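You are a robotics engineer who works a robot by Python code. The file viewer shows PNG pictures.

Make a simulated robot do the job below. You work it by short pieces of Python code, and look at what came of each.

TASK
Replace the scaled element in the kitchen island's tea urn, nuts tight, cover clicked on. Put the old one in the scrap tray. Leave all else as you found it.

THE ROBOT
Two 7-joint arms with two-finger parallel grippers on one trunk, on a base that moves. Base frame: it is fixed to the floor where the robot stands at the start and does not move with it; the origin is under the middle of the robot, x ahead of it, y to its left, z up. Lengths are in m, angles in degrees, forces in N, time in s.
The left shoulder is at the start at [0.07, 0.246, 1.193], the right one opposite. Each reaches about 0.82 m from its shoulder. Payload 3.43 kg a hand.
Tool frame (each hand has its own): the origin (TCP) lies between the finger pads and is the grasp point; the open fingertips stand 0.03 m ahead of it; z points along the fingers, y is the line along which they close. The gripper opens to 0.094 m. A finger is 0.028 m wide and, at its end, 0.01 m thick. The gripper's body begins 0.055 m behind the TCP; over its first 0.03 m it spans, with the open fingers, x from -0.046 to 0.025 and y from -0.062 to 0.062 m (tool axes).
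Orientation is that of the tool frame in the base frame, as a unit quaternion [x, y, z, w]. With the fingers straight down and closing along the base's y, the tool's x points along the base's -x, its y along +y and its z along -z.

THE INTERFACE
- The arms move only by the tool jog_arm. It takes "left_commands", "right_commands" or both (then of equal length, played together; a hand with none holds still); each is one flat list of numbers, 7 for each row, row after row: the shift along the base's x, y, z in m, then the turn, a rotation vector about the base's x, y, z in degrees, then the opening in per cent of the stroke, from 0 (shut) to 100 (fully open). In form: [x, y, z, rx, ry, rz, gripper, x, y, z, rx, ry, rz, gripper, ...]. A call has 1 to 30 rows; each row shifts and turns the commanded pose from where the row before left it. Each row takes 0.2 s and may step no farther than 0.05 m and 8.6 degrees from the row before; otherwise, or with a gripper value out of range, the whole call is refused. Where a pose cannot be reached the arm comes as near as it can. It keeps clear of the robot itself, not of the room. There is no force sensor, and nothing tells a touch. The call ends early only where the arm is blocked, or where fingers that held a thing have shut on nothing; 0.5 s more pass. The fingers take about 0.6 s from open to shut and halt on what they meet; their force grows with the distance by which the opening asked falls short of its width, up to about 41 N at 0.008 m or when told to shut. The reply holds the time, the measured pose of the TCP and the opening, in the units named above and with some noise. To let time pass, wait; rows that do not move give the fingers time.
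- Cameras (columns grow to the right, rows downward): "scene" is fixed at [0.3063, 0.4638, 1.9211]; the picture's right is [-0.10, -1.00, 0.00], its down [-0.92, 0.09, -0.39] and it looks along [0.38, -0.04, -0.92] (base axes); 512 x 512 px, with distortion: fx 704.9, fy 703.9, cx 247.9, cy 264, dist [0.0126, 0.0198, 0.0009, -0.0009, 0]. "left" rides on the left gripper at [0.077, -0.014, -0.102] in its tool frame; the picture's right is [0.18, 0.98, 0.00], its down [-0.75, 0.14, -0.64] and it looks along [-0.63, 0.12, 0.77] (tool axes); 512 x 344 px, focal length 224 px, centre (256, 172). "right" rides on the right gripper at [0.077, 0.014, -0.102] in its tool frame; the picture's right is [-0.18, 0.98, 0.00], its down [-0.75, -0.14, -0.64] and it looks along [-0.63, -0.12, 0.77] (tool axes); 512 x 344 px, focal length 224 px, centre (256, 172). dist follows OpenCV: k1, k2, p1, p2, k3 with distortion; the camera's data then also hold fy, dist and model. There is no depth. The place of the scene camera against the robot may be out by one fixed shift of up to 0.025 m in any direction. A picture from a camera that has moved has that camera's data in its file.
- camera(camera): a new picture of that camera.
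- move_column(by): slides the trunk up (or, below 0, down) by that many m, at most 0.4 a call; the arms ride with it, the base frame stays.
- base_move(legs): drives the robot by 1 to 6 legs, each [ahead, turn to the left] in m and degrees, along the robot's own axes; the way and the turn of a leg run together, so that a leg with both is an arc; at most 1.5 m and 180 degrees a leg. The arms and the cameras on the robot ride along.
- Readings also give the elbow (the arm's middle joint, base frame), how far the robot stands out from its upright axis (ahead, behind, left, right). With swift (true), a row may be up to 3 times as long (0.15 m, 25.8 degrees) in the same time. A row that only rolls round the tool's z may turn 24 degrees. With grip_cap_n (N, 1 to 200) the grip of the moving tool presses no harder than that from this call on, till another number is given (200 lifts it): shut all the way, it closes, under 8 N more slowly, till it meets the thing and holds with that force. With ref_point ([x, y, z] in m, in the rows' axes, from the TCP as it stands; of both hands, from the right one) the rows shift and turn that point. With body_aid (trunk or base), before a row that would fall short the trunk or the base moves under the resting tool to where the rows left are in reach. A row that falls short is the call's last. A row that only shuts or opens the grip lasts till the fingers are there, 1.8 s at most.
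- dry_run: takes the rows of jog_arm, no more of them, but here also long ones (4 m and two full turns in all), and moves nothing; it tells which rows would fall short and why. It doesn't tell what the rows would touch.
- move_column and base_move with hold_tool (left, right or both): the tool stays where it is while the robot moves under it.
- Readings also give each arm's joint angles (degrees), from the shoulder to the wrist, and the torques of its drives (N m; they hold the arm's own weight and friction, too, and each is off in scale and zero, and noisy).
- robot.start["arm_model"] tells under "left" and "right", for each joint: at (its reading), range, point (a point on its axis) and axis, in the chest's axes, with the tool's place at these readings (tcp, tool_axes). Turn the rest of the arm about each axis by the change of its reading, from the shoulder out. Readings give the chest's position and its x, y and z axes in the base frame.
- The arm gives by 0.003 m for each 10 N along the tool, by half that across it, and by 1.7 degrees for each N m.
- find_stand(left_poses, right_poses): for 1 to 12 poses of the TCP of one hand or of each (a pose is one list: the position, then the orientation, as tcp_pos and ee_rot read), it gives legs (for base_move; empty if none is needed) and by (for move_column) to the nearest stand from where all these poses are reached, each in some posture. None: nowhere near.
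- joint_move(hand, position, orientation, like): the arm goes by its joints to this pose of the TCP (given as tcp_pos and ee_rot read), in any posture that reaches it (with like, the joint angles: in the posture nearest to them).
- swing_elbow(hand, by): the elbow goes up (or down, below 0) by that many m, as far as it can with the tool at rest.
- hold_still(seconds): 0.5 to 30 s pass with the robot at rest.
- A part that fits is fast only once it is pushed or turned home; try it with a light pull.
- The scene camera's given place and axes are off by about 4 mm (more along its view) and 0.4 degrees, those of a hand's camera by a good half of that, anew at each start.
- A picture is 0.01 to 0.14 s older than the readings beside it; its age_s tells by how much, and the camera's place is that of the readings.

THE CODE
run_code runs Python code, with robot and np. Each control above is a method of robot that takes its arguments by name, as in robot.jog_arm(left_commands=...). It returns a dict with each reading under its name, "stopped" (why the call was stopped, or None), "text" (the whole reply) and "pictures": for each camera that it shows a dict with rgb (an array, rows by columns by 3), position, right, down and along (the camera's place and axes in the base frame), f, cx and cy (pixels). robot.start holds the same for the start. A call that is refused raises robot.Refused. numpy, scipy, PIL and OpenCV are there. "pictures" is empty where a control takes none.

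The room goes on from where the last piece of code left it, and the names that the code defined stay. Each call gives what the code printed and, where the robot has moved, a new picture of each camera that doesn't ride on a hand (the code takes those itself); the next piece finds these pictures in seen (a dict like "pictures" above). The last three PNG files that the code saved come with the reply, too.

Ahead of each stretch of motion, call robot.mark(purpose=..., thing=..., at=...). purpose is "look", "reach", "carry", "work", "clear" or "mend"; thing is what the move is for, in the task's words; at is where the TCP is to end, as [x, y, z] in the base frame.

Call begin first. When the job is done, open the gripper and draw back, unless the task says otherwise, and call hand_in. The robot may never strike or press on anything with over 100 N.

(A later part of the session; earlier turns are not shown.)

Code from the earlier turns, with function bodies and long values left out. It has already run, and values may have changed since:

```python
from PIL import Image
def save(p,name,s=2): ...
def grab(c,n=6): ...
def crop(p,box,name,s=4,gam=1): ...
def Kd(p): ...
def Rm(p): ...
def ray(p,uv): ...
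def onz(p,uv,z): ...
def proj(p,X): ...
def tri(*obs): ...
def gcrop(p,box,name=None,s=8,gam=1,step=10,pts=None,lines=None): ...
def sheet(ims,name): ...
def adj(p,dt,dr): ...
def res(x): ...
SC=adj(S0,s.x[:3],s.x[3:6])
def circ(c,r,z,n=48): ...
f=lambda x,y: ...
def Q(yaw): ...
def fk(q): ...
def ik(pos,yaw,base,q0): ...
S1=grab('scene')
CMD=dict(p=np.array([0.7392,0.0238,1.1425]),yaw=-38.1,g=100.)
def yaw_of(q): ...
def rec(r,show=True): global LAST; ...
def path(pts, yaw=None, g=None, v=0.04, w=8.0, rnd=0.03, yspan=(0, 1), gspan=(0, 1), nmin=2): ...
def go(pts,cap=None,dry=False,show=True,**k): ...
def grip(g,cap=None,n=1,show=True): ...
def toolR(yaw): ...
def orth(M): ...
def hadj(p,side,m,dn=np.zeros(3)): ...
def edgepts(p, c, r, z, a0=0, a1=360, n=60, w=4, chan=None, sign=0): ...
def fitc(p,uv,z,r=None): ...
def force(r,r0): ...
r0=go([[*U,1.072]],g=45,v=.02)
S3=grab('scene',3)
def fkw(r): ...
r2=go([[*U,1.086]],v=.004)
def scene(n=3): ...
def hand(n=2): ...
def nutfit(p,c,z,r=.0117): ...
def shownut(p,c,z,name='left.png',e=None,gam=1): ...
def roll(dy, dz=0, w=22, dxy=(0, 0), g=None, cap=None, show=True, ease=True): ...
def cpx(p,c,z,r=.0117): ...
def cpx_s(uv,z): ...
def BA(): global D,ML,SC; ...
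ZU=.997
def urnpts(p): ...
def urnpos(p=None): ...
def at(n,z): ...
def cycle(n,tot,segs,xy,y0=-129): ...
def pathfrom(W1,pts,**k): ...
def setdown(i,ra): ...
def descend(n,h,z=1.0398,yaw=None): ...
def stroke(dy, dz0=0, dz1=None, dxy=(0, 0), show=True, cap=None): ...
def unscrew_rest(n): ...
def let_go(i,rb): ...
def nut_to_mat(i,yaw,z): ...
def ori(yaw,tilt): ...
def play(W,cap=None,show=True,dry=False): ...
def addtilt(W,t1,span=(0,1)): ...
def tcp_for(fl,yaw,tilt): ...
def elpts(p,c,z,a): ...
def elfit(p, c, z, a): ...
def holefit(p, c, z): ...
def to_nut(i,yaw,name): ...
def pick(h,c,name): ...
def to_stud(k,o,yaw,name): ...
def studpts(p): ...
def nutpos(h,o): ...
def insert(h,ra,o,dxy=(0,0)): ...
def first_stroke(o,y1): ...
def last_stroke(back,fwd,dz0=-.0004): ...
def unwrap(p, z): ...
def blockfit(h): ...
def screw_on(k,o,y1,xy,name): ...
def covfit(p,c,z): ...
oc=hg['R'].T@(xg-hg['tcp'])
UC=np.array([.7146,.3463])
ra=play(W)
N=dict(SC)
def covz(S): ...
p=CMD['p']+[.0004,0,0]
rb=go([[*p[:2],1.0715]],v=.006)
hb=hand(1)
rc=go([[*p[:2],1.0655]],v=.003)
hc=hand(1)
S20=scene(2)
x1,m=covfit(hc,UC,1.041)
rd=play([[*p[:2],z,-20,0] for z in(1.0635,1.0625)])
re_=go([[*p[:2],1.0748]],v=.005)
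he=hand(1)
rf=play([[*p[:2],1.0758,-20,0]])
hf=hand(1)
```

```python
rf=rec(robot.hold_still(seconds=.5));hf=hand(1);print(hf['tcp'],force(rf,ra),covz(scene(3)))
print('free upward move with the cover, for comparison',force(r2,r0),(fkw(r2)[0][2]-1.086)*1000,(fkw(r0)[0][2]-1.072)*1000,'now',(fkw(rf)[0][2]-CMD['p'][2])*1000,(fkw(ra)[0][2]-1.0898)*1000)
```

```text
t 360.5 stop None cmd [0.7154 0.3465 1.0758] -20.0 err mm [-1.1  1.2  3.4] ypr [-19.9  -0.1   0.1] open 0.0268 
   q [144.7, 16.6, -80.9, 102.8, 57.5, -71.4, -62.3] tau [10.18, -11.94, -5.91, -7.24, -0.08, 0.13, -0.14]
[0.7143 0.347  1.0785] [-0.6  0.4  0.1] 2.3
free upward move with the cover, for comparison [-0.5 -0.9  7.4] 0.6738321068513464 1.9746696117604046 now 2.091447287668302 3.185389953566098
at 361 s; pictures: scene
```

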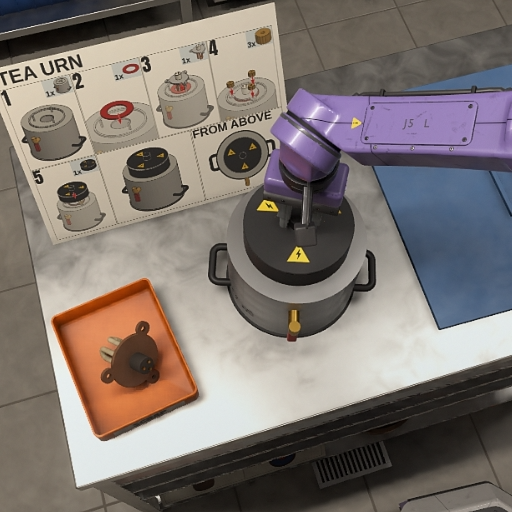

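```python
robot.mark(purpose='mend',thing="tea urn's cover",at=[*UC,1.075])
p=np.array([.7156,.3464])
ra2=go([[*p,1.090]],v=.007);h=hand(1);S=scene(2);x1,m=covfit(h,UC,h['tcp'][2]-oc[2]);print(x1,fitc(S,edgepts(S,UC,.0752,x1[2],85,275,w=3),x1[2],.0752),urnpos(S),force(ra2,ra))
rb=play([[*p,z,-20,0] for z in(1.087,1.082,1.077,1.073,1.070,1.067,1.0645,1.063,1.0625,1.0625)]);print(hand(1)['tcp'],force(rb,ra),covz(scene(3)))
```

```text
t 361.7 stop None cmd [0.7156 0.3464 1.09  ] -20.0 err mm [-2.3  0.7  3.3] ypr [-19.8  -0.    0.1] open 0.0268 
   q [145.7, 15.5, -81.8, 102.1, 56.9, -73.5, -60.7] tau [10.56, -13.42, -6.26, -7.97, -0.12, -0.07, -0.04]
[0.715  0.3467 1.0587] (array([0.7145, 0.3464, 0.0564]), np.float64(0.31)) (array([0.7147, 0.3461]), np.float64(-8.22)) [-1.2 -0.8  4. ]
t 363.8 stop None cmd [0.7156 0.3464 1.0625] -20.0 err mm [-2.   0.8 13.1] ypr [-19.9  -0.    0.1] open 0.0268 
   q [144.1, 17.2, -80.6, 102.4, 57.8, -71.2, -62.5] tau [6.12, -4.55, -1.22, -0.23, -0.21, -0.39, -0.08]
[0.715  0.3472 1.0743] [ -3.2  -1.7 -23.1] -0.0
at 364 s; pictures: scene
```

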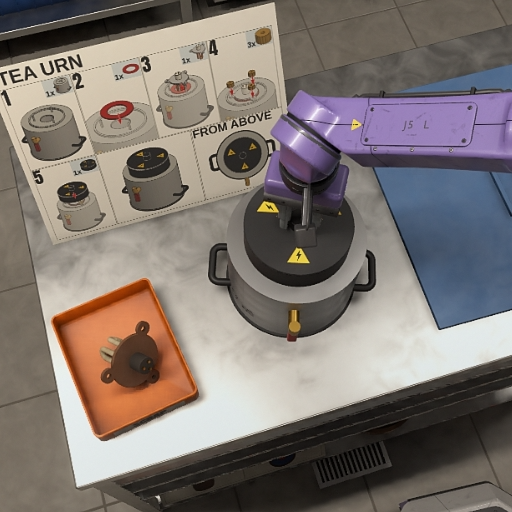

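```python
robot.mark(purpose='work',thing="tea urn's cover",at=[*UC,1.075])
re_=play([[*p,z,-20,0] for z in(1.066,1.070,1.073,1.0743,1.0743,1.0743)]);he=hand(1);print(he['tcp'],force(re_,ra),covz(scene(3)))
```

```text
t 365.1 stop None cmd [0.7156 0.3464 1.0743] -20.0 err mm [-2.   0.9  1.3] ypr [-19.8  -0.    0.1] open 0.0268 
   q [144.5, 16.7, -80.7, 102.9, 57.6, -71.1, -62.5] tau [10.82, -14.05, -6.34, -10.08, 0.19, 0.65, -0.11]
[0.7143 0.3463 1.0755] [2.8 1.5 5. ] -0.0
at 365 s; pictures: scene
```

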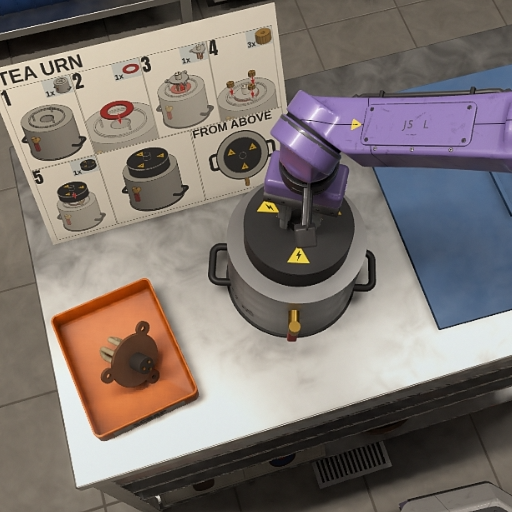

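```python
rf=play([[*p,1.0748,-20,0]]*3);print(hand(1)['tcp'],force(rf,ra),covz(scene(3)))
rg=rec(robot.hold_still(seconds=.5));print(hand(1)['tcp'],force(rg,ra),covz(scene(3)))
```

```text
t 365.8 stop None cmd [0.7156 0.3464 1.0748] -20.0 err mm [-2.   0.9  0.8] ypr [-19.8  -0.    0.1] open 0.0268 
   q [144.4, 16.7, -80.7, 102.9, 57.6, -71.1, -62.4] tau [10.39, -14.92, -6.5, -9.78, 0.28, 1.0, -0.32]
[0.7142 0.3464 1.0754] [3.7 2.5 4.5] -0.0
t 366.3 stop None cmd [0.7156 0.3464 1.0748] -20.0 err mm [-2.   0.9  0.8] ypr [-19.8  -0.    0.1] open 0.0268 
   q [144.4, 16.7, -80.7, 102.9, 57.6, -71.1, -62.4] tau [10.62, -14.62, -6.46, -10.13, 0.3, 0.65, -0.11]
[0.7142 0.3464 1.0754] [3.  1.2 5.7] -0.1
at 366 s; pictures: scene
```

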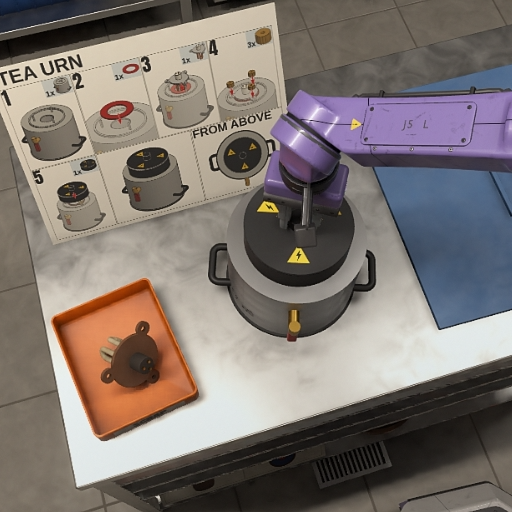

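```python
def seat(S):
    u=urnpos(S)[0]
    a=fitc(S,edgepts(S,UC,.0752,1.041,85,275,n=120,w=3),1.041,.0752)[0][:2];b=fitc(S,edgepts(S,UC,.0752,ZU,115,230,n=120,w=3),ZU,.0752)[0][:2]
    return ((a-u)*1000).round(2),((b-u)*1000).round(2)
S3c=dict(SC);S3c['rgb']=S3['rgb']
for n_,S in[('found',N),('found, gripped',S3c),('first press',S20),('now, pulled',scene(6))]:print(n_,seat(S))
```

```text
found (array([ 0.1 , -0.13]), array([-0.37,  0.12]))
found, gripped (array([0.13, 0.06]), array([-0.38,  0.14]))
first press (array([ 0.14, -0.07]), array([-0.39,  0.06]))
now, pulled (array([0.12, 0.01]), array([-0.39,  0.08]))
at 366 s; pictures: none, as the robot has not moved
```

```python
end=[.56,.20,1.17]
robot.mark(purpose='clear',thing="tea urn's cover",at=end)
W=pathfrom([[*p,1.072,-20,0],[*p,1.072,-20,55]],[[*p,1.14],end],g=100,v=.04,rnd=.03,gspan=(0,.5))
t=play(W,dry=True);assert t=='every row is in reach',t
play(W);SF=scene(6);print(seat(SF),covz(SF),urnpos(SF),urnpos(N))
sheet([Image.fromarray(q['rgb']).resize((900,900),Image.LANCZOS) for q in(S1,SF)],'a.png')
```

```text
t 370.4 stop None cmd [0.56 0.2  1.17] -20.0 err mm [-0.4  1.5  2. ] ypr [-19.8  -0.2   0.2] open 0.094 
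   q [101.4, -17.7, -122.8, 138.7, 102.3, -130.6, -62.9] tau [13.66, -1.01, -6.24, -5.82, -0.13, -0.09, -0.02]
(array([ 0.12, -0.12]), array([-0.37,  0.06])) 0.0 (array([0.7146, 0.3462]), np.float64(-8.19)) (array([0.7153, 0.3465]), np.float64(-8.09))
at 370 s; pictures: scene, a.png
```

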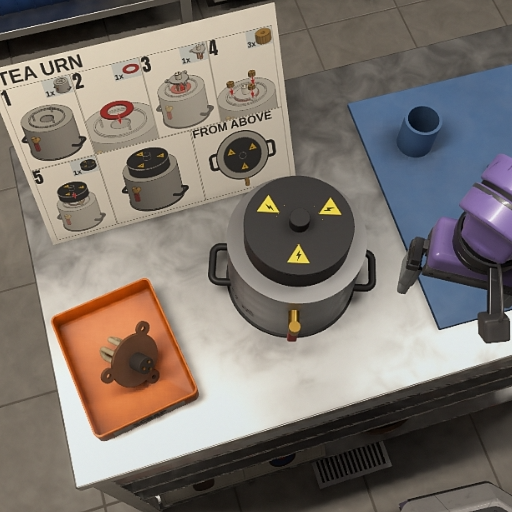

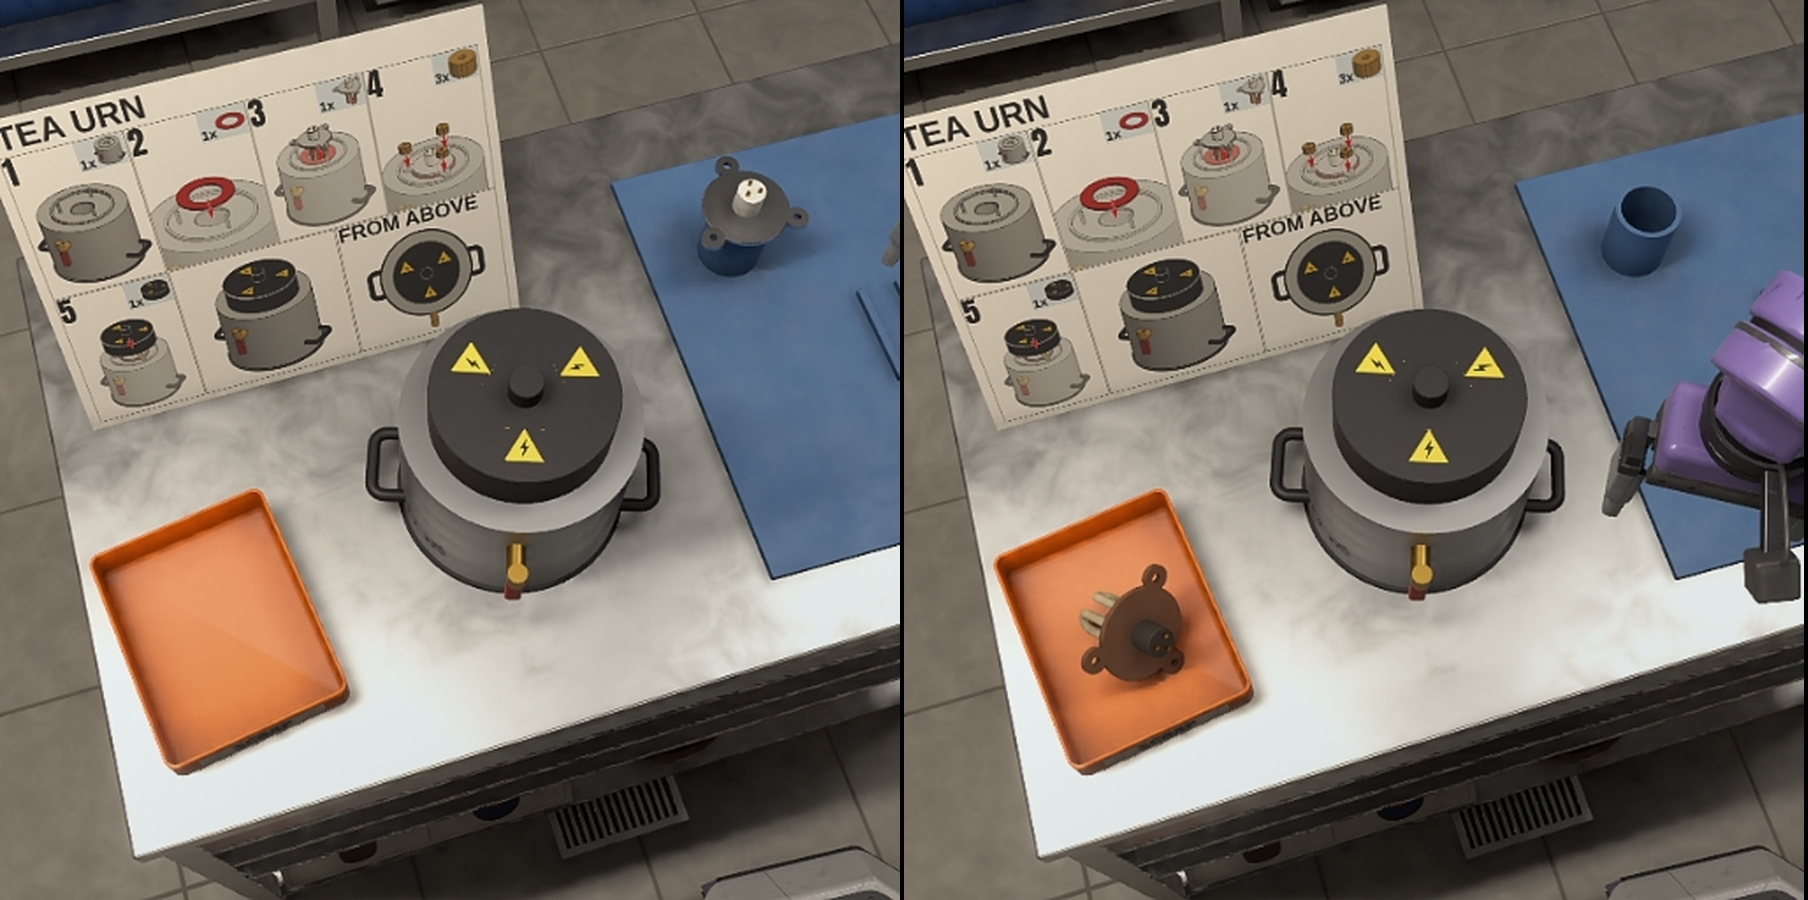

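Request:
hand_in()

```text
Handed in.
```

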